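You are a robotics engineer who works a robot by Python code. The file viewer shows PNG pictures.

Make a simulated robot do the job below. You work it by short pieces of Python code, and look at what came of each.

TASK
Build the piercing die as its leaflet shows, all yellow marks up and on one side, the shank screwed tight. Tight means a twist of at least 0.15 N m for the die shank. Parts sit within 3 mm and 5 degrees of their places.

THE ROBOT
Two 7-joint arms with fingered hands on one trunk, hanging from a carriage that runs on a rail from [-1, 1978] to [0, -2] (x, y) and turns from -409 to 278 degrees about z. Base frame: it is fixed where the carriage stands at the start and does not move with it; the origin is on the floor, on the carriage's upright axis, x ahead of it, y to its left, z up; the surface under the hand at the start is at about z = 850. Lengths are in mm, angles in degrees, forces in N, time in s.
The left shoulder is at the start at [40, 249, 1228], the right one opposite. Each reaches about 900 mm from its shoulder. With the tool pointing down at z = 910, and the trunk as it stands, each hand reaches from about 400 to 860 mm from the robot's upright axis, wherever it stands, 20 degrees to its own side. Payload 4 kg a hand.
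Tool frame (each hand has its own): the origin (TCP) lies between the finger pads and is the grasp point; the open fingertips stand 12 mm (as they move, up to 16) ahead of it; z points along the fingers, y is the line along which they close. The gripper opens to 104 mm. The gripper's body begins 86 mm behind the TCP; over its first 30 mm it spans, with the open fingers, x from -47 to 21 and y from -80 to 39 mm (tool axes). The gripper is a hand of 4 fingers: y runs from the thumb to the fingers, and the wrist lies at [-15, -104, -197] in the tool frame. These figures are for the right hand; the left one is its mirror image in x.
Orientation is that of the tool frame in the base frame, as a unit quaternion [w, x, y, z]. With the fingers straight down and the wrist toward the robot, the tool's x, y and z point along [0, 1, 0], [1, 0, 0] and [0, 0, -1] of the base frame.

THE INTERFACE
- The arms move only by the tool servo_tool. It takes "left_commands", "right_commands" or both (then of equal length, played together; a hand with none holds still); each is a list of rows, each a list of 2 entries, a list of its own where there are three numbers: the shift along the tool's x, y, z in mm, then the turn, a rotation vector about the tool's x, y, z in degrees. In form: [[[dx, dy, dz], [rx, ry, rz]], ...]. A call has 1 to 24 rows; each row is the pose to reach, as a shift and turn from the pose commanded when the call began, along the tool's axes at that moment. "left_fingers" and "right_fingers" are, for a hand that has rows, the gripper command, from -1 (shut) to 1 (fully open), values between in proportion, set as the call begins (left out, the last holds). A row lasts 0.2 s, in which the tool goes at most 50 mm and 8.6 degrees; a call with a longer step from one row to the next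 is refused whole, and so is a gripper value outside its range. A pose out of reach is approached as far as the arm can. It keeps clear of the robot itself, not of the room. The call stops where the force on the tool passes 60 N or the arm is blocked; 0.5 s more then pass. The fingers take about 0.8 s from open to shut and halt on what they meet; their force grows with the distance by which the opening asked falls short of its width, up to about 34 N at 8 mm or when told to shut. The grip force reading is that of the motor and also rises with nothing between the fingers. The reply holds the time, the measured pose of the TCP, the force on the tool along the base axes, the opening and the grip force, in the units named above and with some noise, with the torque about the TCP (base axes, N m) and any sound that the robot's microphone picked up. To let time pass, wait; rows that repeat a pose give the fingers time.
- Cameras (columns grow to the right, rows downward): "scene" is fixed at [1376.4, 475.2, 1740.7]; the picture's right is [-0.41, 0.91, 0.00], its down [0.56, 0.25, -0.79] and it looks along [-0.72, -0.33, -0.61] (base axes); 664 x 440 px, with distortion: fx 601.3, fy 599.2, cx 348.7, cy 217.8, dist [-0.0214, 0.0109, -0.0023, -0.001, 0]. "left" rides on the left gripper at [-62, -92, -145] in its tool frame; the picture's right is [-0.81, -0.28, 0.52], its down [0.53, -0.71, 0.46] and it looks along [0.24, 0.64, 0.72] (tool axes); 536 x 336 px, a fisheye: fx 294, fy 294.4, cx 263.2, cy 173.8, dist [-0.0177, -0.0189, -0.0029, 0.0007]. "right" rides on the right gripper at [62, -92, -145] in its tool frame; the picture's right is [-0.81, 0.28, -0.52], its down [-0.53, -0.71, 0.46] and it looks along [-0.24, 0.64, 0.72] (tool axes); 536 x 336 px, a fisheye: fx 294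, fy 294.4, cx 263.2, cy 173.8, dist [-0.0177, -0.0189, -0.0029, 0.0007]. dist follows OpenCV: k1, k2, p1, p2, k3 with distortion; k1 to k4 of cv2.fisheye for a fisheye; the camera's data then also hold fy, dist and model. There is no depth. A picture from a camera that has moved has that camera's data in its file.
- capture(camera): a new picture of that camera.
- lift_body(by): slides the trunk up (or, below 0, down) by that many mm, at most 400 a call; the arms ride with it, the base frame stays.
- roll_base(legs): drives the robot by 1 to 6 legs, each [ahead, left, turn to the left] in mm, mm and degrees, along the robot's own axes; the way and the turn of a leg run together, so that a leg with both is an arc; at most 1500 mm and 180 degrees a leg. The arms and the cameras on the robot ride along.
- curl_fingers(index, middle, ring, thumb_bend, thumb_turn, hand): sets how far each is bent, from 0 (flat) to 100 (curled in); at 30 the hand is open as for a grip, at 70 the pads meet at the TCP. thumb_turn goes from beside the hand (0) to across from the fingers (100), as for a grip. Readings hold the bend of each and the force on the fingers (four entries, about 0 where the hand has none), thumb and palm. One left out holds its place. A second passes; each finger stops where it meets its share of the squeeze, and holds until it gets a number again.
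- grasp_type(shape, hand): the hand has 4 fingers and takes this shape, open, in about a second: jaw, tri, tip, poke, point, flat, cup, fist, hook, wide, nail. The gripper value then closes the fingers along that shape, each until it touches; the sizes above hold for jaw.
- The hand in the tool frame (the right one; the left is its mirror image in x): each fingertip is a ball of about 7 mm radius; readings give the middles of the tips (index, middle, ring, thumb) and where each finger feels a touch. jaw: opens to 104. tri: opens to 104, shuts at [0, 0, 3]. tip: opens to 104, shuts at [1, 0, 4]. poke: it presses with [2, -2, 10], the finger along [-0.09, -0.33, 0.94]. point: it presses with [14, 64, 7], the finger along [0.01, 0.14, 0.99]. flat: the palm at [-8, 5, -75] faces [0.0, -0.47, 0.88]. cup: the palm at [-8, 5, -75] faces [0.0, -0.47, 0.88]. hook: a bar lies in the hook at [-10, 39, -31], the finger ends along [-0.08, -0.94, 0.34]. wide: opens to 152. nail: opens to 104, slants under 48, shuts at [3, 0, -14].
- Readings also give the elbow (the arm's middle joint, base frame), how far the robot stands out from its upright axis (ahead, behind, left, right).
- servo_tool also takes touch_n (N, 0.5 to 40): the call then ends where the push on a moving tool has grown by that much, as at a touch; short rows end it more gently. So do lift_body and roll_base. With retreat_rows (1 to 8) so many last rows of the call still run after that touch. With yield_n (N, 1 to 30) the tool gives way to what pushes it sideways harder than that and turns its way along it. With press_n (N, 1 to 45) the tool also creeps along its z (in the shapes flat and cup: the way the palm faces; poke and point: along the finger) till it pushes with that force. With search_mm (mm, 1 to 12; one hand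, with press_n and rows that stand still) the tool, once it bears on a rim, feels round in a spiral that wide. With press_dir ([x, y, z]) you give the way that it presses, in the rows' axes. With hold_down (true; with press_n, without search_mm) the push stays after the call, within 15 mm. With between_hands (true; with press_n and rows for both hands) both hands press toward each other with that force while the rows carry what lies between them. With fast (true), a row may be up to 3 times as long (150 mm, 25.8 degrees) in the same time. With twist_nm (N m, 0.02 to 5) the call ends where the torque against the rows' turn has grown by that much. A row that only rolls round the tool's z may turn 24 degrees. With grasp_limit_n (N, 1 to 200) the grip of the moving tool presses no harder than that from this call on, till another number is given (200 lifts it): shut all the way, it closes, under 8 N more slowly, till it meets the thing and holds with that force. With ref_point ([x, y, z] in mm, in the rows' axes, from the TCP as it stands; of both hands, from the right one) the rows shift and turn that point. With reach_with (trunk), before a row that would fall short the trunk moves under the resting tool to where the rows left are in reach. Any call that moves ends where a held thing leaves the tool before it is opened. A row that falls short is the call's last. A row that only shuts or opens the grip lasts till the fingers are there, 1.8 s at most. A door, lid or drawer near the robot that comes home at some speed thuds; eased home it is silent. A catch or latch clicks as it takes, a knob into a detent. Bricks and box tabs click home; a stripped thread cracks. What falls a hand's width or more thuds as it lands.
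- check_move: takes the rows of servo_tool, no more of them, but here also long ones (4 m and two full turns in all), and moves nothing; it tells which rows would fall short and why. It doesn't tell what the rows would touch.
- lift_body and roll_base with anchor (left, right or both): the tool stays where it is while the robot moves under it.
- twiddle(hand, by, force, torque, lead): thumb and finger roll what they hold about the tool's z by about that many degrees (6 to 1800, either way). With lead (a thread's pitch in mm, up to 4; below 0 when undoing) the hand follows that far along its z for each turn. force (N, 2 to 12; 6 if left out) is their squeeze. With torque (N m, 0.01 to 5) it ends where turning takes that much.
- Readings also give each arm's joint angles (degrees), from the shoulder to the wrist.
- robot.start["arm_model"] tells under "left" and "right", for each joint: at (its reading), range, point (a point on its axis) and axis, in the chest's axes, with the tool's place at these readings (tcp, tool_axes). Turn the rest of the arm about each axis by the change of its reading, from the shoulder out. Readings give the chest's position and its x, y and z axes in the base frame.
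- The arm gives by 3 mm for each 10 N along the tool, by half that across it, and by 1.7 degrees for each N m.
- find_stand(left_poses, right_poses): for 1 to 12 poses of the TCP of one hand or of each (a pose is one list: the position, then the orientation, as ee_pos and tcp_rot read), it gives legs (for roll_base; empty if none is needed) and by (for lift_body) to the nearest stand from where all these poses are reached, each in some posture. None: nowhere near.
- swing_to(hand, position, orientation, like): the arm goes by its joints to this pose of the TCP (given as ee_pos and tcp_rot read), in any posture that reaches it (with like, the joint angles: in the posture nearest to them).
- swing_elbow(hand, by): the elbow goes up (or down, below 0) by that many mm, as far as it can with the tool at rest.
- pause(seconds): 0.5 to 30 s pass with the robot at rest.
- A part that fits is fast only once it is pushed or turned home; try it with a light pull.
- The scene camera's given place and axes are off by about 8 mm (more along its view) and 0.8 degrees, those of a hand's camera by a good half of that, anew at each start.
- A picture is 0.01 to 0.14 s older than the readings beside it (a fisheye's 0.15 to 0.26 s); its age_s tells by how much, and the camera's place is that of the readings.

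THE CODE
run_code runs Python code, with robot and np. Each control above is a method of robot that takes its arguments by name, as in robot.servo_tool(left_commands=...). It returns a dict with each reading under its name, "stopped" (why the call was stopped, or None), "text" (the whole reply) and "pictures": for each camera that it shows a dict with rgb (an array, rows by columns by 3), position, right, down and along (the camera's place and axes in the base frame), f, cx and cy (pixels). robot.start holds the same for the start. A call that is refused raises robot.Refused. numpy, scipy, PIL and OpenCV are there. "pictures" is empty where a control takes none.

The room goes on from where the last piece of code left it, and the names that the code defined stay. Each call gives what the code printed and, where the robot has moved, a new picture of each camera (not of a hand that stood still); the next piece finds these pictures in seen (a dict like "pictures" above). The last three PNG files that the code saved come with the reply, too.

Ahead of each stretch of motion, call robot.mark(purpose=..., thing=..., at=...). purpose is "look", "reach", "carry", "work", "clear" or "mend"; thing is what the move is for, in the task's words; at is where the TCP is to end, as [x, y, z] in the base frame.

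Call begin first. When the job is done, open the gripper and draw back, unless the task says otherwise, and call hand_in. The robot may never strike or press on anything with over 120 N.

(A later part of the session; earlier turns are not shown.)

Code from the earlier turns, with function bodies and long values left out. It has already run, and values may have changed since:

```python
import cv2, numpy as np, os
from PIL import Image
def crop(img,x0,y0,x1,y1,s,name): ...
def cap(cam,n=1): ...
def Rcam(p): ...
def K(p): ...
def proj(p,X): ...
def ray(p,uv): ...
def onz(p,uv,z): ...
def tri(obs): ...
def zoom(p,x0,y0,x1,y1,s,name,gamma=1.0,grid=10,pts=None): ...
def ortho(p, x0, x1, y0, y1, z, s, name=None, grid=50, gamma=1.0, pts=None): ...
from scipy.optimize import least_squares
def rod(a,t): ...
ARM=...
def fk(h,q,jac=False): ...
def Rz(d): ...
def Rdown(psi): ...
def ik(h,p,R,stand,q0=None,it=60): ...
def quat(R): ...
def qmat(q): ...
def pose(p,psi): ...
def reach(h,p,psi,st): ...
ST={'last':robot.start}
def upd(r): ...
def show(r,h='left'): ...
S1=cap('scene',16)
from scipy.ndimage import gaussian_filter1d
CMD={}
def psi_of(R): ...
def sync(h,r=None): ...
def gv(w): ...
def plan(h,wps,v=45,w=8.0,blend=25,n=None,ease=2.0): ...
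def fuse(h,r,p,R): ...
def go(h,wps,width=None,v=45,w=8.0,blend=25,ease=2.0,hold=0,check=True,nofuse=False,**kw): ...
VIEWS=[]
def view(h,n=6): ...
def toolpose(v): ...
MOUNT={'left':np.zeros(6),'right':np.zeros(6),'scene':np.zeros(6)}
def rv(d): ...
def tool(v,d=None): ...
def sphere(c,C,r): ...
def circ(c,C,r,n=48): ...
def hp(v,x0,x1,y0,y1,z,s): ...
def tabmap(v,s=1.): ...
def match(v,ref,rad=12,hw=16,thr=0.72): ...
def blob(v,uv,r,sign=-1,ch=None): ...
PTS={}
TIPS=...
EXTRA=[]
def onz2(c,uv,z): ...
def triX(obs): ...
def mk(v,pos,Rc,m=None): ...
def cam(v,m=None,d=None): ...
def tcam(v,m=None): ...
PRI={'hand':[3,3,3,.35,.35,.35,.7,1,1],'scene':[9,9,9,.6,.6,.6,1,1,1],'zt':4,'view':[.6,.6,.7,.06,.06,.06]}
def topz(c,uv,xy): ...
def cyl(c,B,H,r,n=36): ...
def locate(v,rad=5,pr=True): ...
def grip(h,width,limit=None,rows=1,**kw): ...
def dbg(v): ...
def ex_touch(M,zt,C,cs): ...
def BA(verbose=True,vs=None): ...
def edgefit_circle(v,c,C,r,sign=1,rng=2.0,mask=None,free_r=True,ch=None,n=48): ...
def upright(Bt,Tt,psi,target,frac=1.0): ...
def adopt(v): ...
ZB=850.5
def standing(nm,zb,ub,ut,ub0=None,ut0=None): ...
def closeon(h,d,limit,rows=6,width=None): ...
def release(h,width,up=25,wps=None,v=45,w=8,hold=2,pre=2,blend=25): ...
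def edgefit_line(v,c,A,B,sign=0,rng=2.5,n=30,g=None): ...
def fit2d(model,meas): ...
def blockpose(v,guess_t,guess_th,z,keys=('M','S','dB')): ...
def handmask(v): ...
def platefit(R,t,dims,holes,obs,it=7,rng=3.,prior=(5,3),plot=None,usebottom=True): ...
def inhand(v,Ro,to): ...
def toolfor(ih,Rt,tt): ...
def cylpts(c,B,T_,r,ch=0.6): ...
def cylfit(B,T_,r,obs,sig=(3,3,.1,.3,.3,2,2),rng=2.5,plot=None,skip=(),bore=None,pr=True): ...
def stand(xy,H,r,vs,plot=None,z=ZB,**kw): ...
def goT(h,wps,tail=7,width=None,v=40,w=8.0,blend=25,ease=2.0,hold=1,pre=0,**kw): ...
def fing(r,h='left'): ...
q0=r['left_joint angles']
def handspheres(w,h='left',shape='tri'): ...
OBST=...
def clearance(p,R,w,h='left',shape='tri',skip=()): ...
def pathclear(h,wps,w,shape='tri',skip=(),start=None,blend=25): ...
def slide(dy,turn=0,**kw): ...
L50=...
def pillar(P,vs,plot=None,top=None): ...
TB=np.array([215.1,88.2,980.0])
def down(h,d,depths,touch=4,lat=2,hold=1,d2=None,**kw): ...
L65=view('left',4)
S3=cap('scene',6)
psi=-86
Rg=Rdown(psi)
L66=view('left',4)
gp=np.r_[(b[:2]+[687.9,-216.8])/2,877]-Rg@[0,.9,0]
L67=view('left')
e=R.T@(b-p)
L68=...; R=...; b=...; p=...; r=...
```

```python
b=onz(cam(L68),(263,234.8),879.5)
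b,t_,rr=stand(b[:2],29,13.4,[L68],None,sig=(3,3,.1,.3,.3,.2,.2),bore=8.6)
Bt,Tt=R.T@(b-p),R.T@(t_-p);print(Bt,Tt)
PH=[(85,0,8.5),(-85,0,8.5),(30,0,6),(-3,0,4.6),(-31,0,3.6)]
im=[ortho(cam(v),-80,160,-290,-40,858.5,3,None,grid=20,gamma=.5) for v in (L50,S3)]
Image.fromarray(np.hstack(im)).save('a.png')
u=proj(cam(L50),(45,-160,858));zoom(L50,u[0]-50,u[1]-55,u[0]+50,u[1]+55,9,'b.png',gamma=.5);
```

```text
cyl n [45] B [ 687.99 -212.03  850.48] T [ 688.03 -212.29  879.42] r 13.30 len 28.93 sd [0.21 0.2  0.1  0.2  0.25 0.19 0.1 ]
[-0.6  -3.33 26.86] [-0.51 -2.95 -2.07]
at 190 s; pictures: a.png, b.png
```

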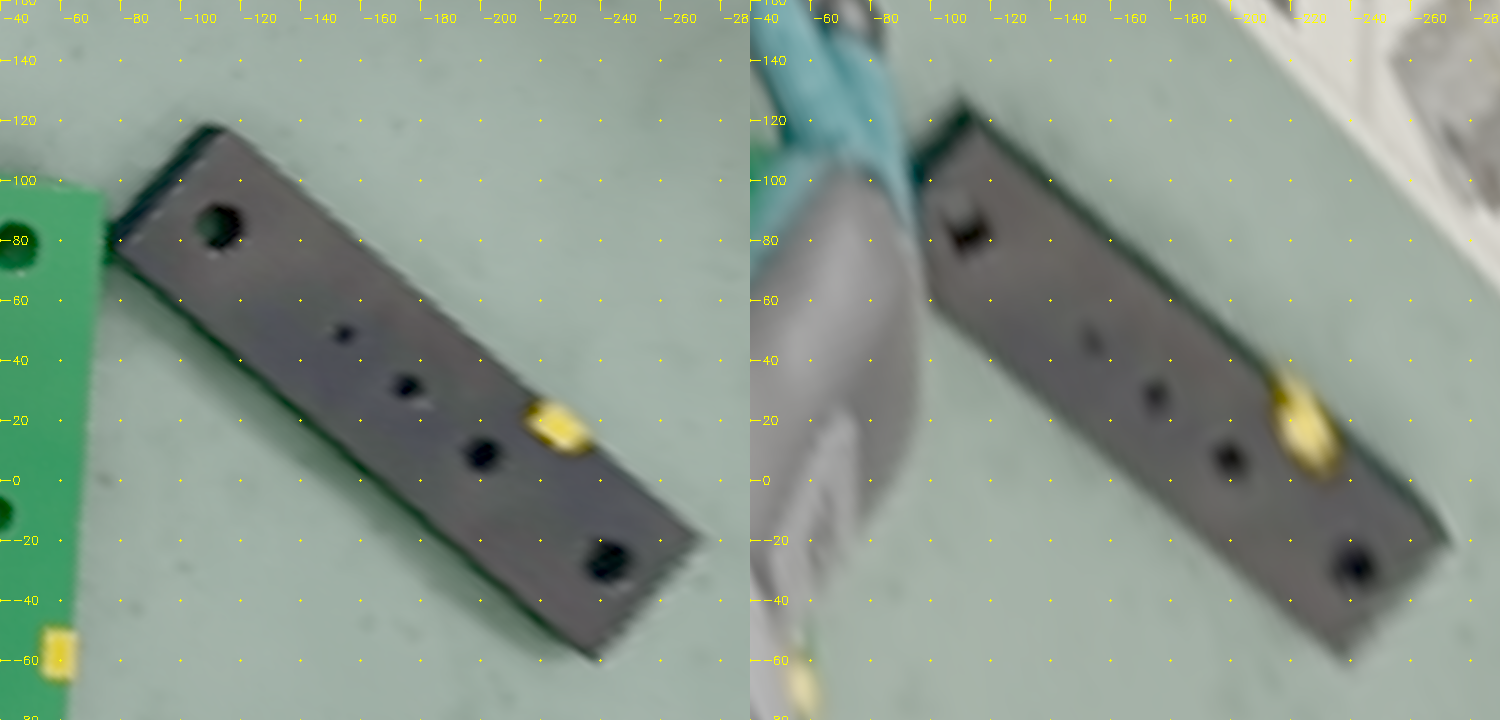

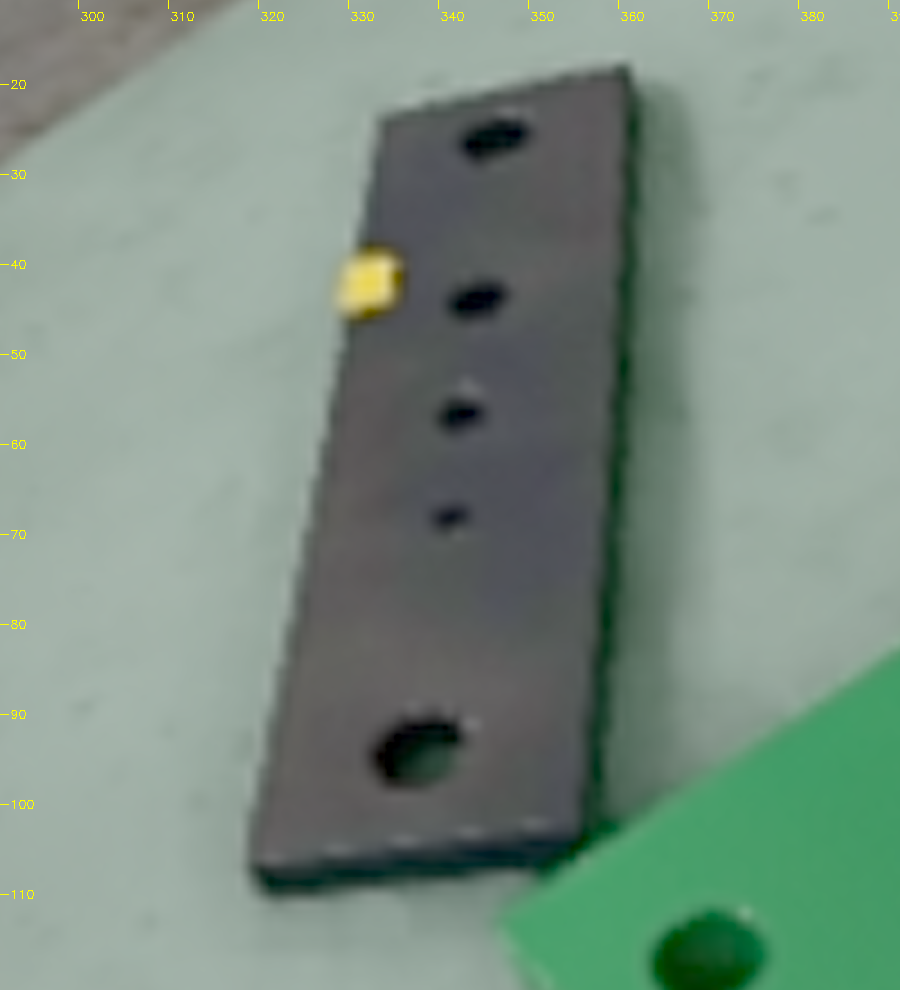

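```python
def cont(h,st,q,poses,step=12,pr=True):
    out=[];last=None;worst=999
    for p_,psi in poses:
        p_=np.array(p_,float)
        seq=[(p_,psi)] if last is None else [(last[0]+(p_-last[0])*f,last[1]+(psi-last[1])*f) for f in np.linspace(0,1,2+int(max(abs(psi-last[1])/step,np.linalg.norm(p_-last[0])/60)))[1:]]
        for a,b_ in seq:
            q,e,m,P=ik(h,a,Rdown(b_),st,q,it=60 if last is None else 25);worst=min(worst,m if e<2 else -e)
        last=(p_,psi)
        if pr: print('   ',p_,psi,'q',np.round(q),'err %.0f m %.0f'%(e,m),'elbow',np.round(P[3]))
    return worst
qL=[7,58,-70,134,-8,-55,57];qR=r['right_joint angles']
for st in [(330,-65,1476)]:
    print('L strip ccw',st);print(cont('left',st,qL,[((216,88,1010),-95),((28,-177,863),-41),((150,-30,1010),20),((301,88,1010),90),((301,88,912),90)]))
    print('L green ccw',st);print(cont('left',st,qL,[((216,88,1010),-95),((-2,-27,865),-94),((150,0,1020),0),((301,88,1020),90)]))
    print('L green cw',st);print(cont('left',st,qL,[((216,88,1010),-95),((-2,-27,865),-94),((150,0,1020),-180),((301,88,1020),-270)]))
for st in [(330,-65,1476),(330,-45,1476),(280,-65,1476)]:
    print('R strip',st);print(cont('right',st,qR,[((-52,-310,1200),-65),((28,-177,863),-41),((150,-30,1010),20),((301,88,1010),90),((301,88,912),90)]))
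    print('R green',st);print(cont('right',st,qR,[((-52,-310,1200),-65),((-2,-27,865),-94),((150,0,1020),0),((301,88,1020),90)]))
```

```text
L strip ccw (330, -65, 1476)
    [ 216.   88. 1010.] -95 q [ 11.  51. -66. 130.   3. -59.  49.] err 0 m 14 elbow [ 479.  446. 1257.]
    [  28. -177.  863.] -41 q [ 42. -23. -64.   2. -22. -51. 109.] err 260 m 0 elbow [ 190.  151. 1271.]
    [ 150.  -30. 1010.] 20 q [-66. 147.  90.   2. 101. 115. 172.] err 1098 m 0 elbow [ 490.  223. 1593.]
    [ 301.   88. 1010.] 90 q [-59. 147.  89.   2.  94. 115. 172.] err 998 m 0 elbow [ 484.  237. 1622.]
    [301.  88. 912.] 90 q [-66. 147.  89.   2.  95. 115. 172.] err 1058 m 0 elbow [ 490.  223. 1593.]
-1692.8143137913976
L green ccw (330, -65, 1476)
    [ 216.   88. 1010.] -95 q [ 11.  51. -66. 130.   3. -59.  49.] err 0 m 14 elbow [ 479.  446. 1257.]
    [ -2. -27. 865.] -94 q [ 12.   2. -73.  76. -17. -53.  54.] err 0 m 25 elbow [ 255.  320. 1160.]
    [ 150.    0. 1020.] 0 q [  -5.  -17.  -42.   95.  -55. -108.   93.] err 0 m 6 elbow [ 134.  354. 1172.]
    [ 301.   88. 1020.] 90 q [   3.  -23.    5.   99.  -60. -115.  134.] err 125 m 0 elbow [ 149.  302. 1179.]
-125.34076441159685
L green cw (330, -65, 1476)
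    [ 216.   88. 1010.] -95 q [ 11.  51. -66. 130.   3. -59.  49.] err 0 m 14 elbow [ 479.  446. 1257.]
    [ -2. -27. 865.] -94 q [ 12.   2. -73.  76. -17. -53.  54.] err 0 m 25 elbow [ 255.  320. 1160.]
    [ 150.    0. 1020.] -180 q [ 45.  31. -77.  99.  82. -62. -59.] err 0 m 45 elbow [ 460.  266. 1274.]
    [ 301.   88. 1020.] -270 q [  68.   34. -104.   98.   92.  -95. -138.] err 0 m 20 elbow [ 495.  228. 1362.]
13.520348061952859
R strip (330, -65, 1476)
    [ -52. -310. 1200.] -65 q [ 30.  57. -30. 112.  43. -74.  36.] err 0 m 32 elbow [-396.  -29. 1323.]
    [  28. -177.  863.] -41 q [ 14.  38. -53.  86.  20. -32.  26.] err 0 m 58 elbow [-335.   35. 1218.]
    [ 150.  -30. 1010.] 20 q [ 38.  37. -72. 104.  64. -51. -29.] err 0 m 40 elbow [-290.  -44. 1263.]
    [ 301.   88. 1010.] 90 q [ 53.  -9. -84.  57.  90. -81. -94.] err 0 m 14 elbow [ -28.   -6. 1287.]
    [301.  88. 912.] 90 q [  46.  -22.  -82.   27.   86.  -76. -113.] err 0 m 1 elbow [  15.   60. 1276.]
1.4936739774275054
R green (330, -65, 1476)
    [ -52. -310. 1200.] -65 q [ 30.  57. -30. 112.  43. -74.  36.] err 0 m 32 elbow [-396.  -29. 1323.]
    [ -2. -27. 865.] -94 q [ -7.  28. -52. 102. -27. -74.  93.] err 0 m 41 elbow [-335.  151. 1178.]
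    [ 150.    0. 1020.] 0 q [ 30.  38. -70. 115.  38. -52.   5.] err 0 m 29 elbow [-306.  -19. 1245.]
    [ 301.   88. 1020.] 90 q [ 54.  -8. -84.  59.  91. -81. -93.] err 0 m 15 elbow [ -29.  -11. 1291.]
14.54045860215397
R strip (330, -45, 1476)
    [ -52. -310. 1200.] -65 q [-26.  50.  32. 127.  42. -78.  30.] err 0 m 17 elbow [-374.  -15. 1289.]
    [  28. -177.  863.] -41 q [-24.  28.  -5.  98.  19. -34.   8.] err 0 m 42 elbow [-315.   81. 1200.]
    [ 150.  -30. 1010.] 20 q [  5.  52. -41. 119.  55. -50. -23.] err 0 m 25 elbow [-291.  -75. 1264.]
    [ 301.   88. 1010.] 90 q [ 45.  16. -73.  81.  84. -77. -81.] err 0 m 38 elbow [ -27.  -83. 1257.]
    [301.  88. 912.] 90 q [ 41.  10. -76.  63.  84. -71. -94.] err 0 m 33 elbow [ -12.  -48. 1236.]
17.20155942705118
R green (330, -45, 1476)
    [ -52. -310. 1200.] -65 q [-26.  50.  32. 127.  42. -78.  30.] err 0 m 17 elbow [-374.  -15. 1289.]
    [ -2. -27. 865.] -94 q [-37.  13. -19. 110. -41. -64.  87.] err 0 m 29 elbow [-309.  200. 1203.]
    [ 150.    0. 1020.] 0 q [ 11.  57. -56. 128.  25. -48.  22.] err 0 m 16 elbow [-292.  -94. 1284.]
    [ 301.   88. 1020.] 90 q [ 49.  18. -76.  82.  88. -75. -80.] err 0 m 40 elbow [ -24.  -95. 1271.]
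9.320833414702065
R strip (280, -65, 1476)
    [ -52. -310. 1200.] -65 q [ 24.  61. -28. 122.  42. -75.  43.] err 0 m 22 elbow [-418.  -64. 1331.]
    [  28. -177.  863.] -41 q [ 10.  40. -54.  93.  10. -35.  36.] err 0 m 51 elbow [-352.    3. 1217.]
    [ 150.  -30. 1010.] 20 q [ 36.  37. -75. 111.  56. -50. -20.] err 0 m 33 elbow [-292.  -86. 1255.]
    [ 301.   88. 1010.] 90 q [ 50. -10. -85.  63.  87. -78. -88.] err 0 m 13 elbow [ -29.  -45. 1276.]
    [301.  88. 912.] 90 q [  42.  -18.  -85.   39.   83.  -74. -104.] err 0 m 5 elbow [  -3.   11. 1258.]
4.554025481788944
R green (280, -65, 1476)
    [ -52. -310. 1200.] -65 q [ 24.  61. -28. 122.  42. -75.  43.] err 0 m 22 elbow [-418.  -64. 1331.]
    [ -2. -27. 865.] -94 q [-13.  26. -53. 105. -33. -76.  95.] err 0 m 39 elbow [-339.  131. 1178.]
    [ 150.    0. 1020.] 0 q [ 25.  36. -71. 120.  29. -56.   9.] err 0 m 24 elbow [-306.  -45. 1226.]
    [ 301.   88. 1020.] 90 q [ 51.  -9. -85.  64.  88. -79. -87.] err 0 m 14 elbow [ -30.  -50. 1279.]
13.849499179495282
at 190 s; pictures: none, as the robot has not moved
```

```python
robot.mark(purpose='carry',thing='second blue spring',at=[216,86,902])
adopt(L68);p=CMD['left']['p'].copy()
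r=go('left',[(p+[0,0,35],None),(p+[12,10,90],None)],v=25,nofuse=True);fing(r)
if not r['stopped'] and r['left_finger forces'][4]>2:
    r=slide(235,15)
    L69=view('left',4);locate(L69);adopt(L69);p,R=tool(L69)
    b,t_,rr=cylfit(p+R@Bt,p+R@Tt,13.4,[(L69,cam(L69))],sig=(3,3,.1,1,1,.1,.15),plot='a.png',bore=8.6,rng=4)
    Bt,Tt=R.T@(b-p),R.T@(t_-p);print(Bt,Tt)
    pt=np.r_[TB[:2],980+4.5]-Rdown(-90)@Bt
    r=goT('left',[((520,130,1030),-78),(np.r_[pt[:2]+[25,3],1032],-90),(pt,-90)],v=44,blend=25)
    if r:
        fing(r);print(r['left_joint angles'])
        L70=view('left');locate(L70);dbg(L70);S3=cap('scene',8);p,R=tool(L70)
        b,t_,rr=cylfit(p+R@Bt,p+R@Tt,13.4,[(L70,cam(L70)),(S3,cam(S3))],sig=(2,2,.3,2,2,.1,.15),plot='b.png',bore=8.6)
```

```text
t=191.6 stop: None | left [ 698.6 -205.8  968.3] psi -86.0 zax [ 0.24 -0.22] F [0.3, 1.0, -0.4] T [0.04, -0.04, 0.02] w 18.8 g 9.1
  tips [[-8.9, 13.1, 3.6], [8.9, 15.8, 4.5], [26.4, -3.7, -65.1], [0.5, -17.9, 3.0]] touch [[-5.8, 9.2, 3.9], [7.0, 11.2, 4.4], None, [1.3, -12.9, 3.2]] ff [2.7, 4.7, 0.0, 0.0, 7.2, 0.1]
t 194.5 None [-1.1, 262.1, -51.0] [0.6, 264.5, 1476.1] [736.7, 210.7, 968.6] [110.0, -373.1, 1392.9]
locate n 163 d [ 0.49 -0.56 -0.93  0.03  0.09 -0.07] sd [0.1  0.1  0.16] tool [737.77 209.56 968.05] cmd [736.7 210.7 968.6]
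cyl n [44] B [738.51 211.85 941.18] T [739.03 211.26 970.09] r 13.19 len 28.92 sd [0.2  0.24 0.1  0.23 0.31 0.1  0.11]
[ 1.4  -2.01 26.87] [ 1.74 -1.2  -2.04]
t=198.3 stop: None | left [ 213.9   87.9 1010.8] psi -90.0 zax [-0.23  0.11] F [0.3, 0.0, -0.7] T [0.02, 0.01, 0.01] w 18.9 g 8.5
  tips [[-8.9, 13.1, 3.6], [8.9, 15.8, 4.5], [26.4, -3.7, -65.1], [0.5, -17.9, 3.0]] touch [[-6.5, 9.0, 3.6], [7.9, 10.3, 3.4], None, [1.3, -12.6, 3.0]] ff [2.7, 4.7, 0.0, 0.1, 7.0, 0.1]
[10.4, 47.1, -69.5, 131.8, 1.6, -60.1, 41.5]
locate n 67 d [ 0.76  1.05 -0.6   0.   -0.02 -0.01] sd [0.18 0.22 0.3 ] tool [ 214.68   88.31 1010.35] cmd [ 213.7    86.19 1011.37]
left ee [213.9, 87.9, 1010.8] cam [ 213.72   86.69 1010.97] fk [ 214.05   89.27 1010.69] BA [ 214.68   88.31 1010.35]
cyl n [46, 50] B [216.08  89.68 982.59] T [ 216.75   88.76 1011.42] r 13.15 len 28.85 sd [0.19 0.24 0.24 0.21 0.3  0.13 0.11]
at 198 s; pictures: scene, right, left, a.png, b.png
```

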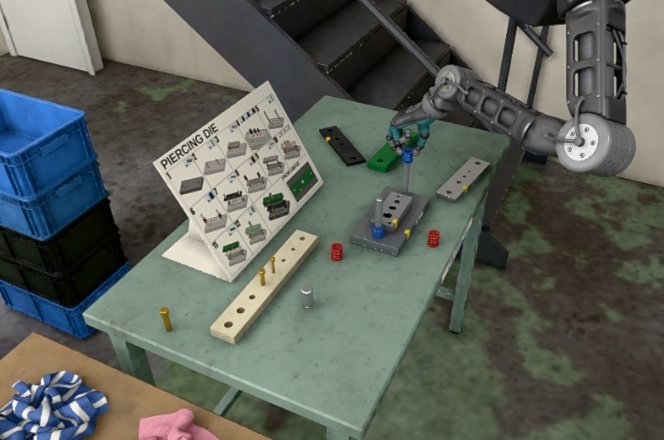

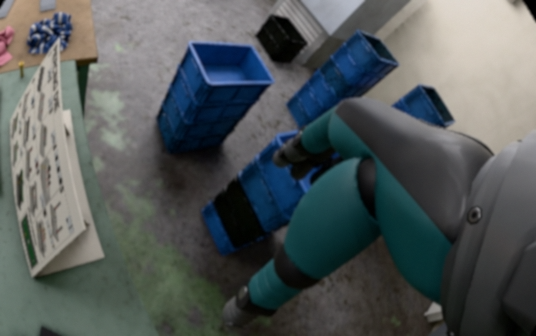

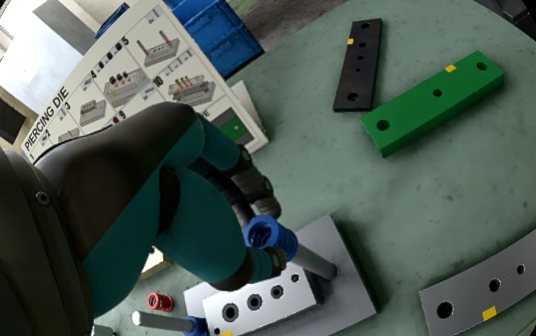

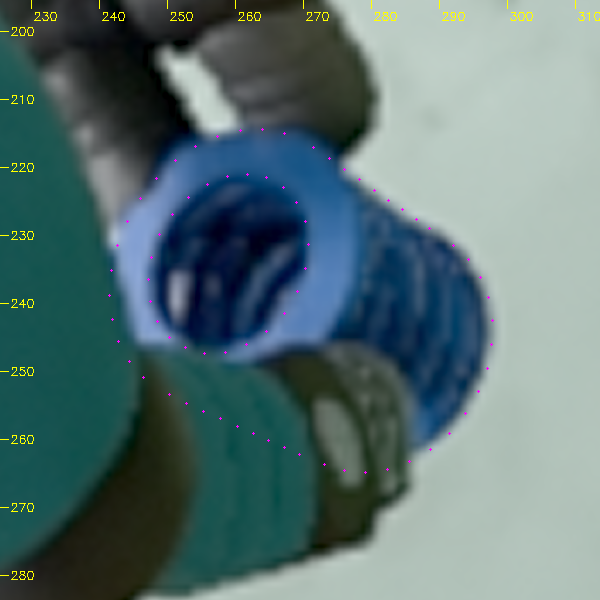

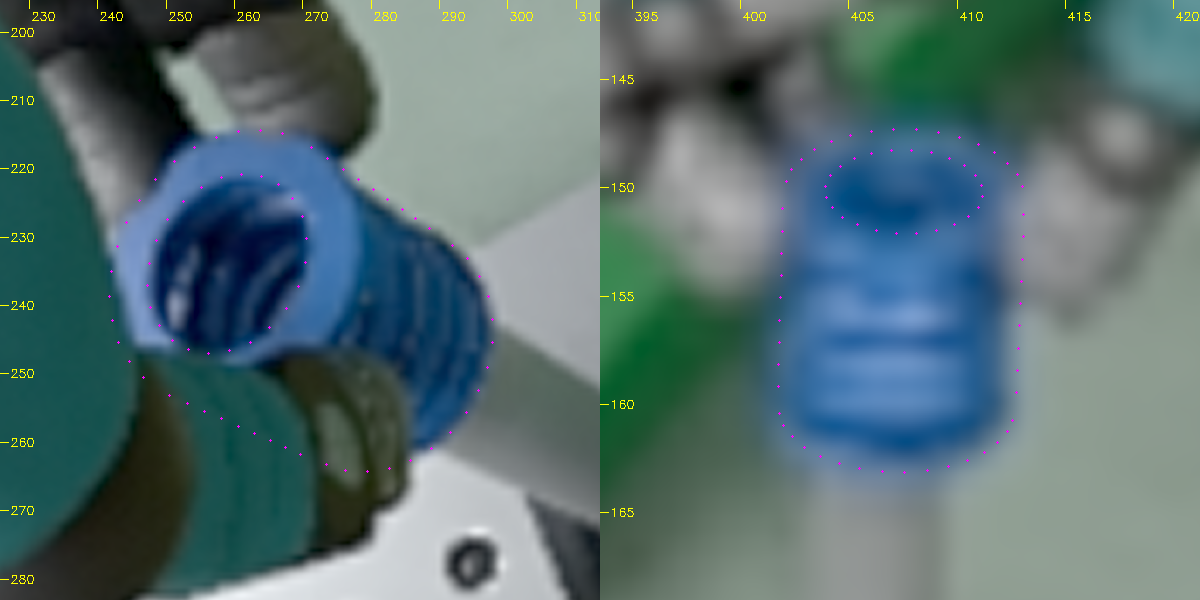

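```python
import inspect
adopt(L70)
robot.mark(purpose='carry',thing='second blue spring',at=[214,87,901])
r=down('left',(-1.0,-1.3),[1.5,4,7,11,16,26,41,56,71,86,98,105,109,111],touch=4,d2=(0.3,0))
L71=view('left');
```

```text
t=204.5 stop: stopped in row 17 (left hand): the force on the tool changed by as much as was asked; the commanded pose now lies on the row's line, as far along as the tool got | left [213.   86.  902.6] psi -90.0 zax [-0.11  0.11] F [-0.3, 0.2, 0.9] T [0.02, -0.02, 0.03] w 18.8 g 8.7
  tips [[-8.9, 13.1, 3.6], [8.7, 14.6, 2.3], [26.4, -3.7, -65.1], [0.6, -18.6, 3.0]] touch [[-5.3, 7.6, 4.2], [7.8, 10.3, 3.4], None, [1.9, -14.0, 3.0]] ff [2.7, 5.0, 0.0, 0.0, 8.0, 0.0]
at 204 s; pictures: scene, left
```

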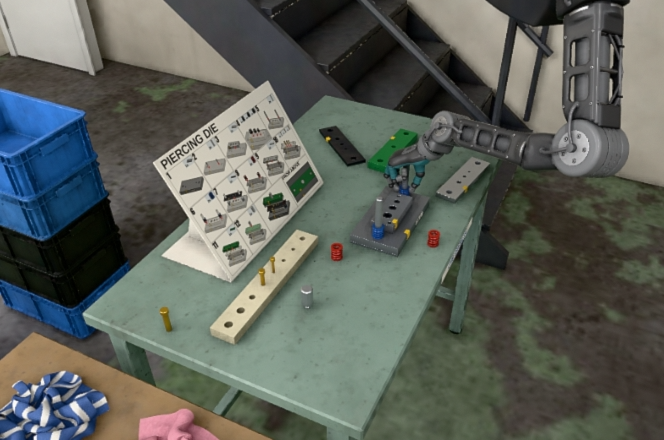

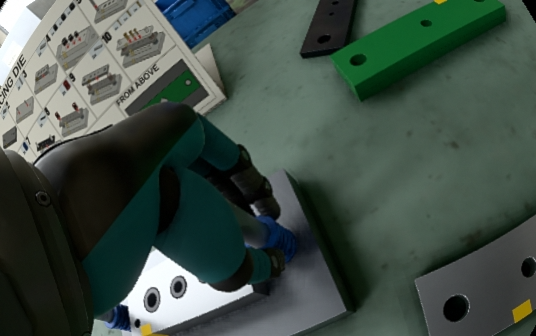

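```python
r=ST['last']
print([k for k in r.keys()])
st=(r['robot x, y, heading'][1],r['robot x, y, heading'][2],r['chest position'][2]);print(st)
ql=r['left_arm joints'] if 'left_arm joints' in r else None
for k in r:
    if 'joint' in k or 'elbow' in k: print(k,r[k])
print(ARM['left']['rng'],ARM['right']['rng'])
```

```text
['stopped', 'text', 'time', 'left_ee_pos', 'left_tcp_rot', 'left_wrist_force', 'left_torque', 'left_gripper_width', 'left_grasp_force', 'left_shape', 'left_bend', 'left_finger forces', 'left_fingertips', 'left_touch', 'left_joint angles', 'left_elbow', 'right_ee_pos', 'right_tcp_rot', 'right_wrist_force', 'right_torque', 'right_gripper_width', 'right_grasp_force', 'right_shape', 'right_bend', 'right_finger forces', 'right_fingertips', 'right_joint angles', 'right_elbow', "left joints allow a turn about the tool's z of", 'trunk travel left (down, up)', 'robot x, y, heading', 'stands out', 'chest position', 'chest axes', 'stopped in row 17 (left hand)', 'pictures']
(262.0, -51.0, 1475.6)
left_joint angles [7.6, 41.4, -72.4, 113.0, -6.4, -46.0, 44.9]
left_elbow [395.1, 481.1, 1213.9]
right_joint angles [50.6, 44.8, -17.8, 109.4, 48.3, -104.0, 26.9]
right_elbow [-210.4, -220.7, 1348.4]
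left joints allow a turn about the tool's z of [60.0, -120.0]
[[ -66.  170.]
 [ -23.  147.]
 [-147.  147.]
 [   2.  144.]
 [-164.  164.]
 [-115.  115.]
 [-172.  172.]] [[ -66.  170.]
 [ -23.  147.]
 [-147.  147.]
 [   2.  144.]
 [-164.  164.]
 [-115.  115.]
 [-172.  172.]]
at 204 s; pictures: none, as the robot has not moved
```

```python
ql=np.array(r['left_joint angles']);qr=np.array(r['right_joint angles'])
print('left red springs')
cont('left',st,ql,[((213,86,902),-90),((213,86,1010),-90),((500,60,1030),-140),((470,23,880),-140),((470,23,1010),-140),((385,88,1010),-140),((385,88,940),-140),((385,88,1010),-140),((331,205,1000),-120),((331,205,880),-120),((215,88,1010),-90)])
print('left stripper CCW')
cont('left',st,ql,[((213,86,1010),-90),((28,-177,1000),-221),((28,-177,860),-221),((28,-177,1000),-221),((301,88,1000),-90)])
print('right stripper')
cont('right',st,qr,[((110,-373,1393),-51),((28,-177,1000),-41),((28,-177,860),-41),((28,-177,1000),-41),((301,88,1000),90),((301,88,905),90)])
print('right green')
cont('right',st,qr,[((110,-373,1393),-51),((-2,-27,1000),-94),((-2,-27,865),-94),((-2,-27,1000),-94),((301,88,1000),90),((301,88,970),90)])
```

```text
left red springs
    [213.  86. 902.] -90 q [  4.  41. -69. 113.  -7. -45.  43.] err 0 m 31 elbow [ 387.  484. 1214.]
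    [ 213.   86. 1010.] -90 q [  7.  46. -66. 132.   1. -60.  39.] err 0 m 12 elbow [ 411.  491. 1234.]
    [ 500.   60. 1030.] -140 q [ 41.  58. -63.  90. 102. -59. -75.] err 0 m 54 elbow [ 508.  441. 1336.]
    [470.  23. 880.] -140 q [ 32.  36. -58.  63.  94. -56. -88.] err 0 m 59 elbow [ 450.  368. 1247.]
    [ 470.   23. 1010.] -140 q [ 33.  47. -52.  87.  90. -63. -70.] err 0 m 52 elbow [ 482.  414. 1287.]
    [ 385.   88. 1010.] -140 q [ 21.  58. -52. 109.  84. -54. -59.] err 0 m 35 elbow [ 477.  483. 1303.]
    [385.  88. 940.] -140 q [ 18.  51. -54.  98.  83. -51. -67.] err 0 m 46 elbow [ 458.  470. 1271.]
    [ 385.   88. 1010.] -140 q [ 20.  57. -51. 109.  84. -55. -59.] err 0 m 35 elbow [ 474.  484. 1299.]
    [ 331.  205. 1000.] -120 q [ -3.  79. -51. 129.  58. -25. -24.] err 0 m 15 elbow [ 472.  573. 1391.]
    [331. 205. 880.] -120 q [  1.  64. -60. 108.  63. -19. -40.] err 0 m 36 elbow [ 446.  550. 1308.]
    [ 215.   88. 1010.] -90 q [-12.  38. -48. 132.   2. -60.  22.] err 0 m 12 elbow [ 339.  528. 1208.]
left stripper CCW
    [ 213.   86. 1010.] -90 q [  8.  47. -68. 132.   1. -60.  41.] err 0 m 12 elbow [ 416.  488. 1237.]
    [  28. -177. 1000.] -221 q [  59.  -23.  -79.    2.   86.  -88. -133.] err 260 m 0 elbow [ 254.   97. 1331.]
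    [  28. -177.  860.] -221 q [  43.  -13.  -88.   42.   82.  -75. -111.] err 133 m 10 elbow [ 272.  160. 1248.]
    [  28. -177. 1000.] -221 q [  60.  -23.  -73.    2.   81.  -88. -133.] err 262 m 0 elbow [ 257.   95. 1337.]
    [ 301.   88. 1000.] -90 q [ 170.  -23.  -19.    2.   91. -115. -172.] err 1144 m 0 elbow [ 126.  284. 1771.]
right stripper
    [ 110. -373. 1393.] -51 q [ 72.  63. -50. 109.  65. -87.  39.] err 0 m 28 elbow [-279. -230. 1442.]
    [  28. -177. 1000.] -41 q [ 22.  73. -72. 127.   4. -48.  75.] err 0 m 17 elbow [-369. -157. 1365.]
    [  28. -177.  860.] -41 q [ 10.  56. -68. 102. -11. -37.  78.] err 0 m 42 elbow [-336. -122. 1278.]
    [  28. -177. 1000.] -41 q [ 12.  72. -62. 127.   4. -48.  71.] err 0 m 17 elbow [-375. -146. 1355.]
    [ 301.   88. 1000.] 90 q [ 47.   6. -82.  78.  84. -72. -77.] err 0 m 29 elbow [ -17. -116. 1258.]
    [301.  88. 905.] 90 q [ 40.  -0. -82.  59.  82. -68. -91.] err 0 m 23 elbow [  -8.  -70. 1232.]
right green
    [ 110. -373. 1393.] -51 q [ 72.  63. -50. 109.  65. -87.  39.] err 0 m 28 elbow [-279. -230. 1442.]
    [  -2.  -27. 1000.] -94 q [   0.   47.  -72.  134.  -19. -107.  115.] err 0 m 8 elbow [-328.  -70. 1232.]
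    [ -2. -27. 865.] -94 q [-19.  32. -52. 109. -34. -82. 109.] err 0 m 33 elbow [-334.   40. 1197.]
    [  -2.  -27. 1000.] -94 q [-33.  28. -40. 134. -40. -92.  89.] err 0 m 10 elbow [-362.   97. 1215.]
    [ 301.   88. 1000.] 90 q [ 47.   6. -81.  78.  83. -73. -78.] err 0 m 29 elbow [ -18. -113. 1255.]
    [301.  88. 970.] 90 q [ 45.   4. -82.  73.  83. -72. -81.] err 0 m 27 elbow [ -17. -102. 1247.]
at 204 s; pictures: none, as the robot has not moved
```

```python
robot.mark(purpose='clear',thing='second blue spring',at=[520,50,1030])
z=CMD['left']['p'][2]
print(pathclear('left',[(CMD['left']['p']+[0,0,1020-z],None),((520,50,1030),-130)],42,skip=('pilB',)))
r=release('left',42,up=1020-z,wps=[((520,50,1030),-130)],v=40,hold=2,blend=20)
L72=view('left');locate(L72)
S_=cap('scene',8)
```

```text
{'pilA': 33}
t=208.9 stop: None | left [ 519.3   50.4 1029. ] psi -130.0 zax [ 0.22 -0.08] F [0.8, 0.2, -0.6] T [0.0, 0.02, -0.03] w 43.4 g 0.0
locate n 152 d [-0.41 -1.16  0.11  0.06  0.02 -0.05] sd [0.11 0.13 0.19] tool [ 519.27   49.52 1029.33] cmd [ 520.   50. 1030.]
at 209 s; pictures: scene, left
```

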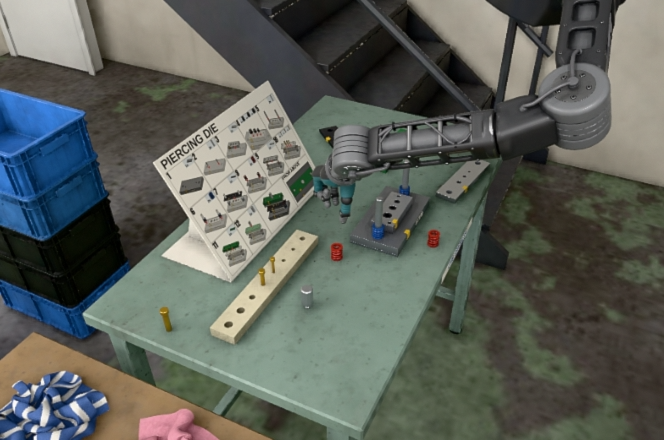

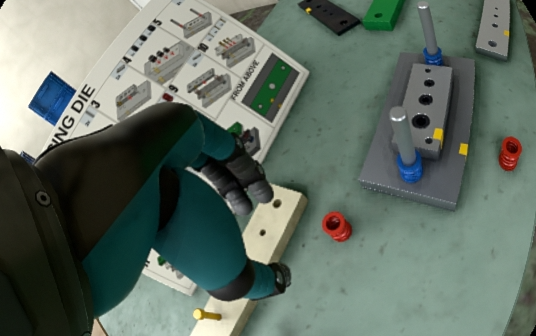

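```python
robot.mark(purpose='reach',thing='stripper plate',at=[28.5,-177.5,861])
r=upd(robot.grasp_type(shape='tri',hand='right'));show(r,'right');fing(r,'right')
r=goT('right',[((28.5,-177.5,960),-41)],width=76,v=48,hold=2,tail=8)
fing(r,'right')
R10=view('right',10);locate(R10)
print(MOUNT)
```

```text
t=209.8 stop: None | right [ 110.2 -373.1 1393. ] psi -50.7 zax [0. 0.] F [0.0, 0.0, 0.0] T [0.03, -0.02, 0.03] w 101.6 g 0.1
  tips [[9.0, 58.5, 3.4], [-9.2, 59.2, 3.9], [-25.3, -8.1, -50.4], [-0.2, -58.9, 1.7]] touch None ff [0.0, 0.1, 0.0, 0.0, 0.1, 0.1]
t=213.4 stop: None | right [  29.7 -176.7  962.5] psi -41.3 zax [-0.05  0.1 ] F [-1.0, 0.3, -0.3] T [0.01, -0.02, 0.01] w 77.2 g 0.2
  tips [[9.5, 44.3, 4.4], [-9.7, 45.0, 3.9], [-25.6, -6.4, -54.5], [0.2, -46.0, 3.3]] touch None ff [0.0, 0.0, 0.0, 0.0, 0.0, 0.0]
locate n 43 d [ 1.35 -0.02 -0.93 -0.01  0.06  0.1 ] sd [0.24 0.23 0.22] tool [  31.66 -175.6   961.08] cmd [  28.5 -177.5  960. ]
{'left': array([-0.31,  1.94, -2.78,  0.33, -0.4 ,  0.24,  0.12, -0.16,  0.03]), 'right': array([ 0.86, -4.63, -1.72,  0.42, -0.16, -0.17, -0.07,  0.01, -0.08]), 'scene': array([ 9.66, -0.34, 18.52,  0.47, -0.  ,  0.62,  0.11,  0.  ,  0.03])}
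at 213 s; pictures: scene, right
```

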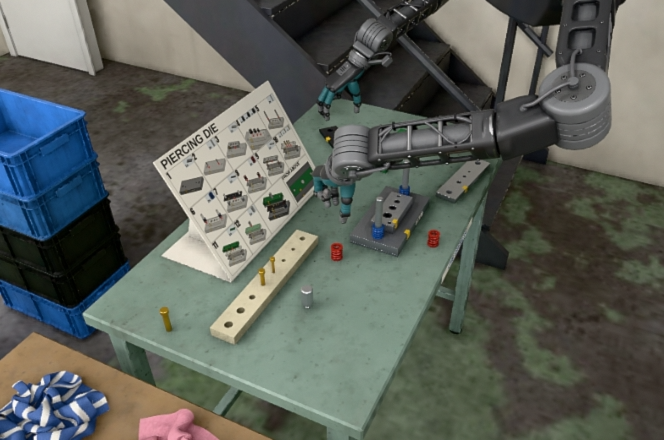

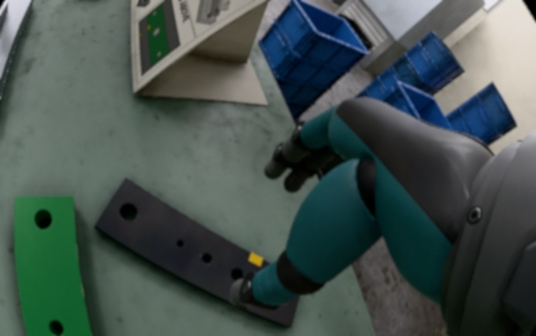

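```python
print(PH)
cR=cam(R10)
for T in (8,10):
    Rs,ts=platefit(Rz(-130.9),np.array([28.5,-177.5,850.5+T]),(210,52,T),PH,[(R10,cR,1),(L72,cam(L72),.5),(S1,cam(S1),1)],prior=(5,1),plot='a.png')
ortho(R10,-70,130,-290,-70,859,4,'b.png',gamma=.55,grid=20);
```

```text
[(85, 0, 8.5), (-85, 0, 8.5), (30, 0, 6), (-3, 0, 4.6), (-31, 0, 3.6)]
fit n [83, 148, 143] medres 0.18 t [  32.89 -179.92  864.11] rot [ -11.19   23.45 -128.98] sd [0.18 0.2  0.28 0.55 0.65 0.08]
fit n [84, 149, 143] medres 0.18 t [  32.74 -180.02  864.05] rot [ -11.08   23.35 -129.03] sd [0.17 0.2  0.27 0.52 0.61 0.08]
at 213 s; pictures: b.png
```

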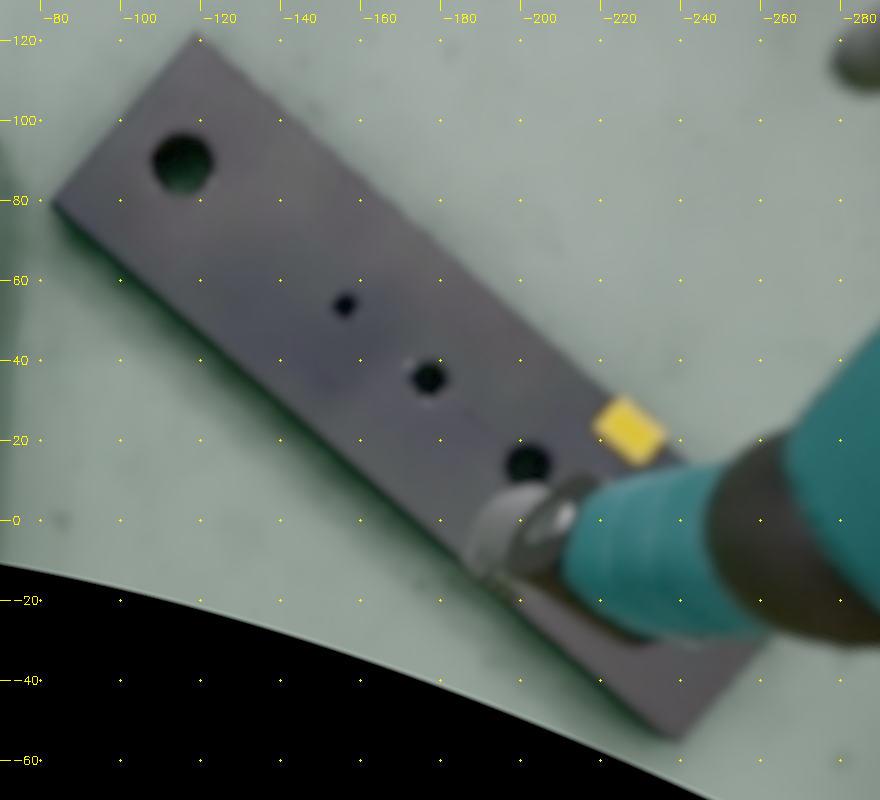

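```python
def flatfit(c0,al,dims,holes,obs,zb=ZB,plot=None,rng=3.,sig=(5,5,2,4,3,4),usebottom=True):
    x0=np.r_[c0[0],c0[1],al,dims];x=x0.copy()
    def geo(x,c,v,fix=None):
        L_,W_,Tk=x[3:6];R=Rz(x[2]);t=np.array([x[0],x[1],zb+Tk]);cr=np.array([[L_,W_,0],[-L_,W_,0],[-L_,-W_,0],[L_,-W_,0]])/2
        co=Rz(x0[2]).T@(c['position']-[x0[0],x0[1],zb]);P=[];T=[]
        for i in range(4):
            a,b=cr[i],cr[(i+1)%4];d=(b-a)/np.linalg.norm(b-a);s=np.linspace(.04,.96,60 if i%2==0 else 18)[:,None];out=np.array([d[1],-d[0],0])
            m0=np.array([[0,1,0],[-1,0,0],[0,-1,0],[1,0,0]])[i]*[x0[3]/2,x0[4]/2,0];vis=out@(co-m0)/np.linalg.norm(co-m0)
            big=x0[5]*vis*c['f']/np.linalg.norm(co)>3.5
            if vis<0.03 or big: P.append(a+s*(b-a));T.append(np.tile(d,(len(s),1)))
            if vis>0.03 and (usebottom or not big): P.append(a+s*(b-a)-[0,0,Tk]);T.append(np.tile(d,(len(s),1)))
        for u_,v_,r_ in holes:
            if r_*c['f']/np.linalg.norm(co)<2.2: continue
            th=np.linspace(0,2*np.pi,20,endpoint=False);D=np.c_[np.cos(th),np.sin(th),0*th]
            P.append(np.array([u_,v_,-.3])+r_*D);T.append(np.c_[-np.sin(th),np.cos(th),0*th])
        return np.vstack(P)@R.T+t,np.vstack(T)@R.T
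    D=[(v,c,wt,handmask(v),(v['rgbf']/255)**1.6) for v,c,wt in obs]
    for k in range(7):
        meas=[]
        for v,c,wt,m,img in D:
            W,T=geo(x,c,v);uv=proj(c,W);tg=proj(c,W+.1*T)-uv;tg/=np.linalg.norm(tg,axis=1)[:,None];nn=np.c_[tg[:,1],-tg[:,0]]
            rr=(rng if k<3 else 1.5) if v['model']=='fisheye' else 1.5
            s=np.linspace(-rr,rr,25);q=uv[:,None]+s[None,:,None]*nn[:,None]
            I=gaussian_filter1d(cv2.remap(img,q[...,0].astype(np.float32),q[...,1].astype(np.float32),cv2.INTER_CUBIC),1.5,axis=1,mode='nearest')
            G=np.linalg.norm(np.gradient(I,axis=1),axis=2)/(s[1]-s[0]);j=G.argmax(1);gm=G.max(1)
            ui=np.clip(np.round(uv).astype(int),0,[m.shape[1]-1,m.shape[0]-1])
            ok=(j>1)&(j<23)&(gm>0.008)&(m[ui[:,1],ui[:,0]]==0)&(uv[:,0]>3)&(uv[:,0]<m.shape[1]-4)&(uv[:,1]>3)&(uv[:,1]<m.shape[0]-4)
            meas.append((v,c,wt*ok*np.minimum(1,gm/0.04),nn,uv+s[j][:,None]*nn))
        res=lambda x:np.concatenate([w*((proj(c,geo(x,c,v)[0])-q)*nn).sum(1)/.3 for v,c,w,nn,q in meas]+[(x-x0)/sig])
        s_=least_squares(res,x,loss='cauchy',f_scale=1.2);x=s_.x
    print('flat n',[int((m[2]>0).sum()) for m in meas],'c',x[:2],'al %.2f'%x[2],'dims',x[3:],'sd',np.sqrt(np.diag(np.linalg.inv(s_.jac.T@s_.jac))))
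    if plot:
        ims=[]
        for v,c,wt,m,img in D:
            uv=proj(c,geo(x,c,v)[0]);lo=np.maximum(uv.min(0)-8,0);hi=np.minimum(uv.max(0)+8,[img.shape[1],img.shape[0]]);s=min(600/(hi[1]-lo[1]),(1800/len(D))/(hi[0]-lo[0]))
            im=zoom(v,lo[0],lo[1],hi[0],hi[1],s,None,gamma=.6,pts=uv,grid=0);ims.append(np.pad(im,((0,601-im.shape[0]),(0,4),(0,0))))
        Image.fromarray(np.hstack(ims)).save(plot)
    return x
PHs=[(85,0,8),(-85,0,8),(30,0,5.5),(-3,0,4.2),(-31,0,3)]
xs=flatfit((32,-179),-131,(208,54,9),PHs,[(R10,cR,1),(L72,cam(L72),.5),(S1,cam(S1),1)],plot='a.png')
xs1=flatfit((32,-179),-131,(208,54,9),PHs,[(R10,cR,1)])
xs2=flatfit((30,-178),-131,(208,54,9),PHs,[(S1,cam(S1),1)])
xs2=flatfit((30,-178),-131,(208,54,9),PHs,[(L71,cam(L71),1),(S1,cam(S1),1)])
```

```text
flat n [192, 150, 196] c [  29.74 -176.  ] al -130.65 dims [208.5   53.14  10.37] sd [0.07 0.09 0.06 0.26 0.17 0.16]
flat n [192] c [  29.91 -176.5 ] al -130.68 dims [209.45  53.04   8.85] sd [0.08 0.14 0.06 0.37 0.24 0.44]
flat n [196] c [  29.87 -175.3 ] al -130.90 dims [209.1   55.32  10.52] sd [0.64 0.4  0.11 1.24 0.51 0.66]
flat n [125, 194] c [  27.93 -176.81] al -130.88 dims [209.67  56.13   9.4 ] sd [0.16 0.19 0.08 0.44 0.17 0.13]
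at 213 s; pictures: a.png
```

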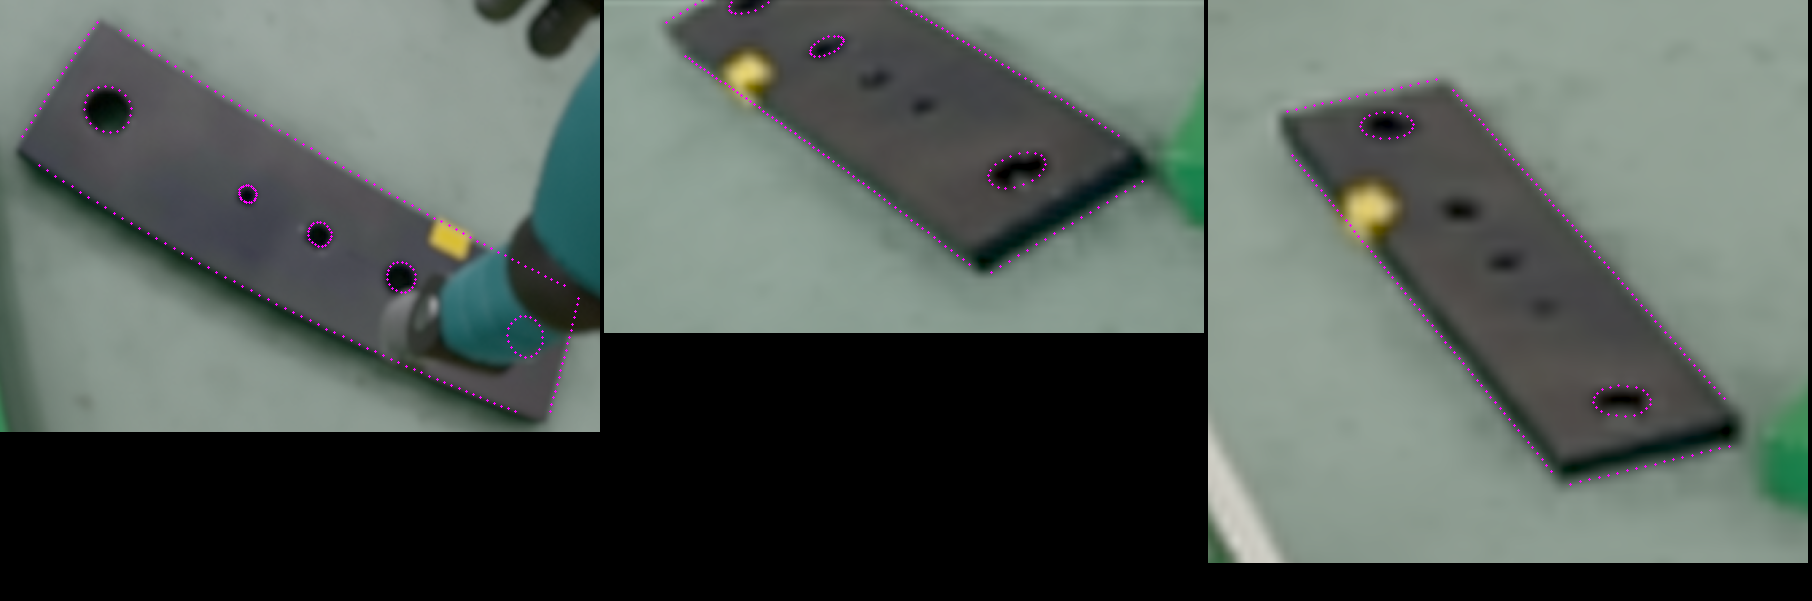

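```python
r=goT('right',[((28,-177.8,868),-40.8)],width=70,v=35,hold=2,tail=8)
fing(r,'right')
R11=view('right',10);locate(R11)
xs=flatfit((29.9,-176.5),-130.7,(209.5,54,9),PHs,[(R11,cam(R11),1)],plot='a.png')
print(inhand(R11,Rz(xs[2]),np.r_[xs[:2],ZB+xs[5]]))
```

```text
t=215.7 stop: None | right [  28.  -177.7  869.8] psi -40.8 zax [-0.1   0.21] F [0.2, -0.3, 0.4] T [0.02, 0.01, -0.01] w 68.4 g 0.0
  tips [[9.7, 42.2, 4.6], [-9.2, 41.8, 3.8], [-25.6, -6.4, -54.5], [0.5, -42.4, 3.3]] touch None ff [0.1, 0.1, 0.1, 0.0, 0.0, 0.1]
locate n 22 d [ 2.83  0.62 -0.55 -0.02  0.03  0.04] sd [0.32 0.21 0.2 ] tool [  31.89 -176.41  869.11] cmd [  28.  -177.8  868. ]
flat n [179] c [  29.12 -175.67] al -130.87 dims [209.25  55.26   9.6 ] sd [0.09 0.17 0.06 0.36 0.14 0.26]
(array([[-1., -0., -0.],
       [-0.,  1., -0.],
       [ 0., -0., -1.]]), array([-1.25, -2.56,  9.02]))
at 216 s; pictures: scene, right, a.png
```

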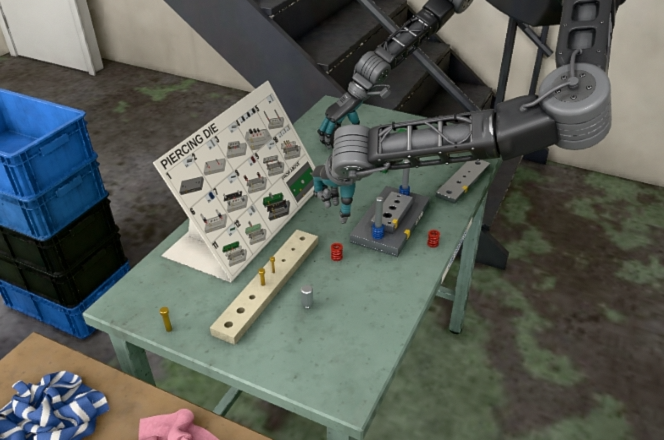

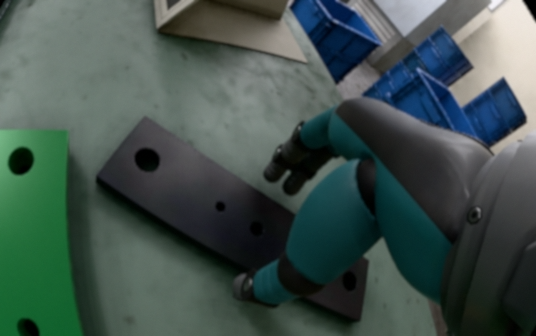

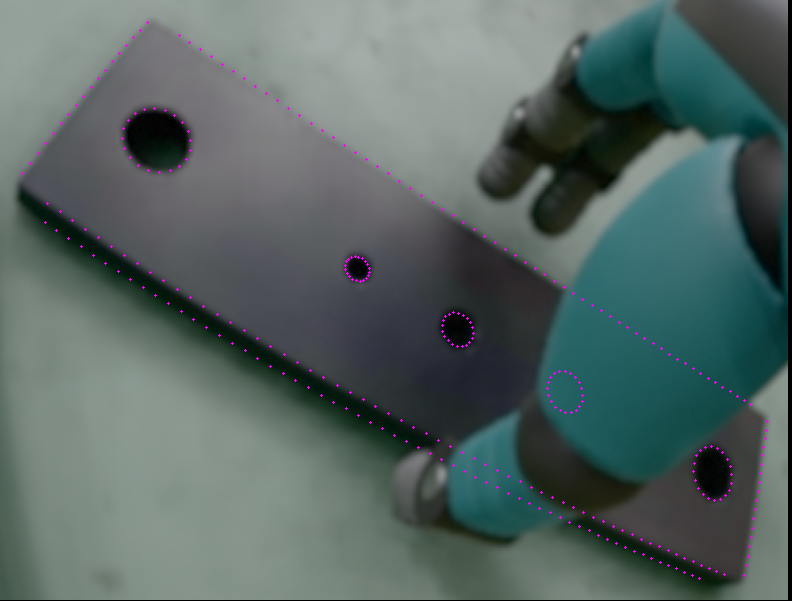

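```python
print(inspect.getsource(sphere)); print([(v['h'],c,u) for v,c,u in TIPS]); print(PRI)
ims=[]
for v,h in ((R11,'right'),(L72,'left')):
    c=tcam(v);tp=np.array(v['r'][h+'_fingertips'])
    pts=np.vstack([sphere(c,tp[i],7) for i in (0,1,3)])
    lo=pts.min(0)-15;hi=pts.max(0)+25
    im=zoom(v,lo[0],lo[1],lo[0]+120,lo[1]+170,6,None,gamma=.6,pts=pts);ims.append(im)
Image.fromarray(np.hstack(ims)).save('a.png')
print([ (i,len(v.get('m',[]))) for i,v in enumerate(VIEWS) if v['h']=='right'],len(VIEWS),len(EXTRA),list(PTS))
```

```text
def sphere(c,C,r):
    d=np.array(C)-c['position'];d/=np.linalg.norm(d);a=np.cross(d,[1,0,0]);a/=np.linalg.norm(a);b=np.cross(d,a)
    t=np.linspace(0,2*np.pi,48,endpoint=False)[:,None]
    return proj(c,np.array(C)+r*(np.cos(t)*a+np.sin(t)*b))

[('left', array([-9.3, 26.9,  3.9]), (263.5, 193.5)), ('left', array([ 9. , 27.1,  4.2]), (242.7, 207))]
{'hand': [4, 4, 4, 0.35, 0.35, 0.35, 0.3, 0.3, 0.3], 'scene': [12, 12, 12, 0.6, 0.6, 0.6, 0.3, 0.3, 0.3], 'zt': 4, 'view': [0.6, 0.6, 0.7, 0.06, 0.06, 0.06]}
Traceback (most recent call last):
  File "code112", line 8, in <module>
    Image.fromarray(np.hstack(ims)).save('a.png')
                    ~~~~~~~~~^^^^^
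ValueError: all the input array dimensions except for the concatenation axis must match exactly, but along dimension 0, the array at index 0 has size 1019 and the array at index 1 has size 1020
at 216 s; pictures: none, as the robot has not moved
```

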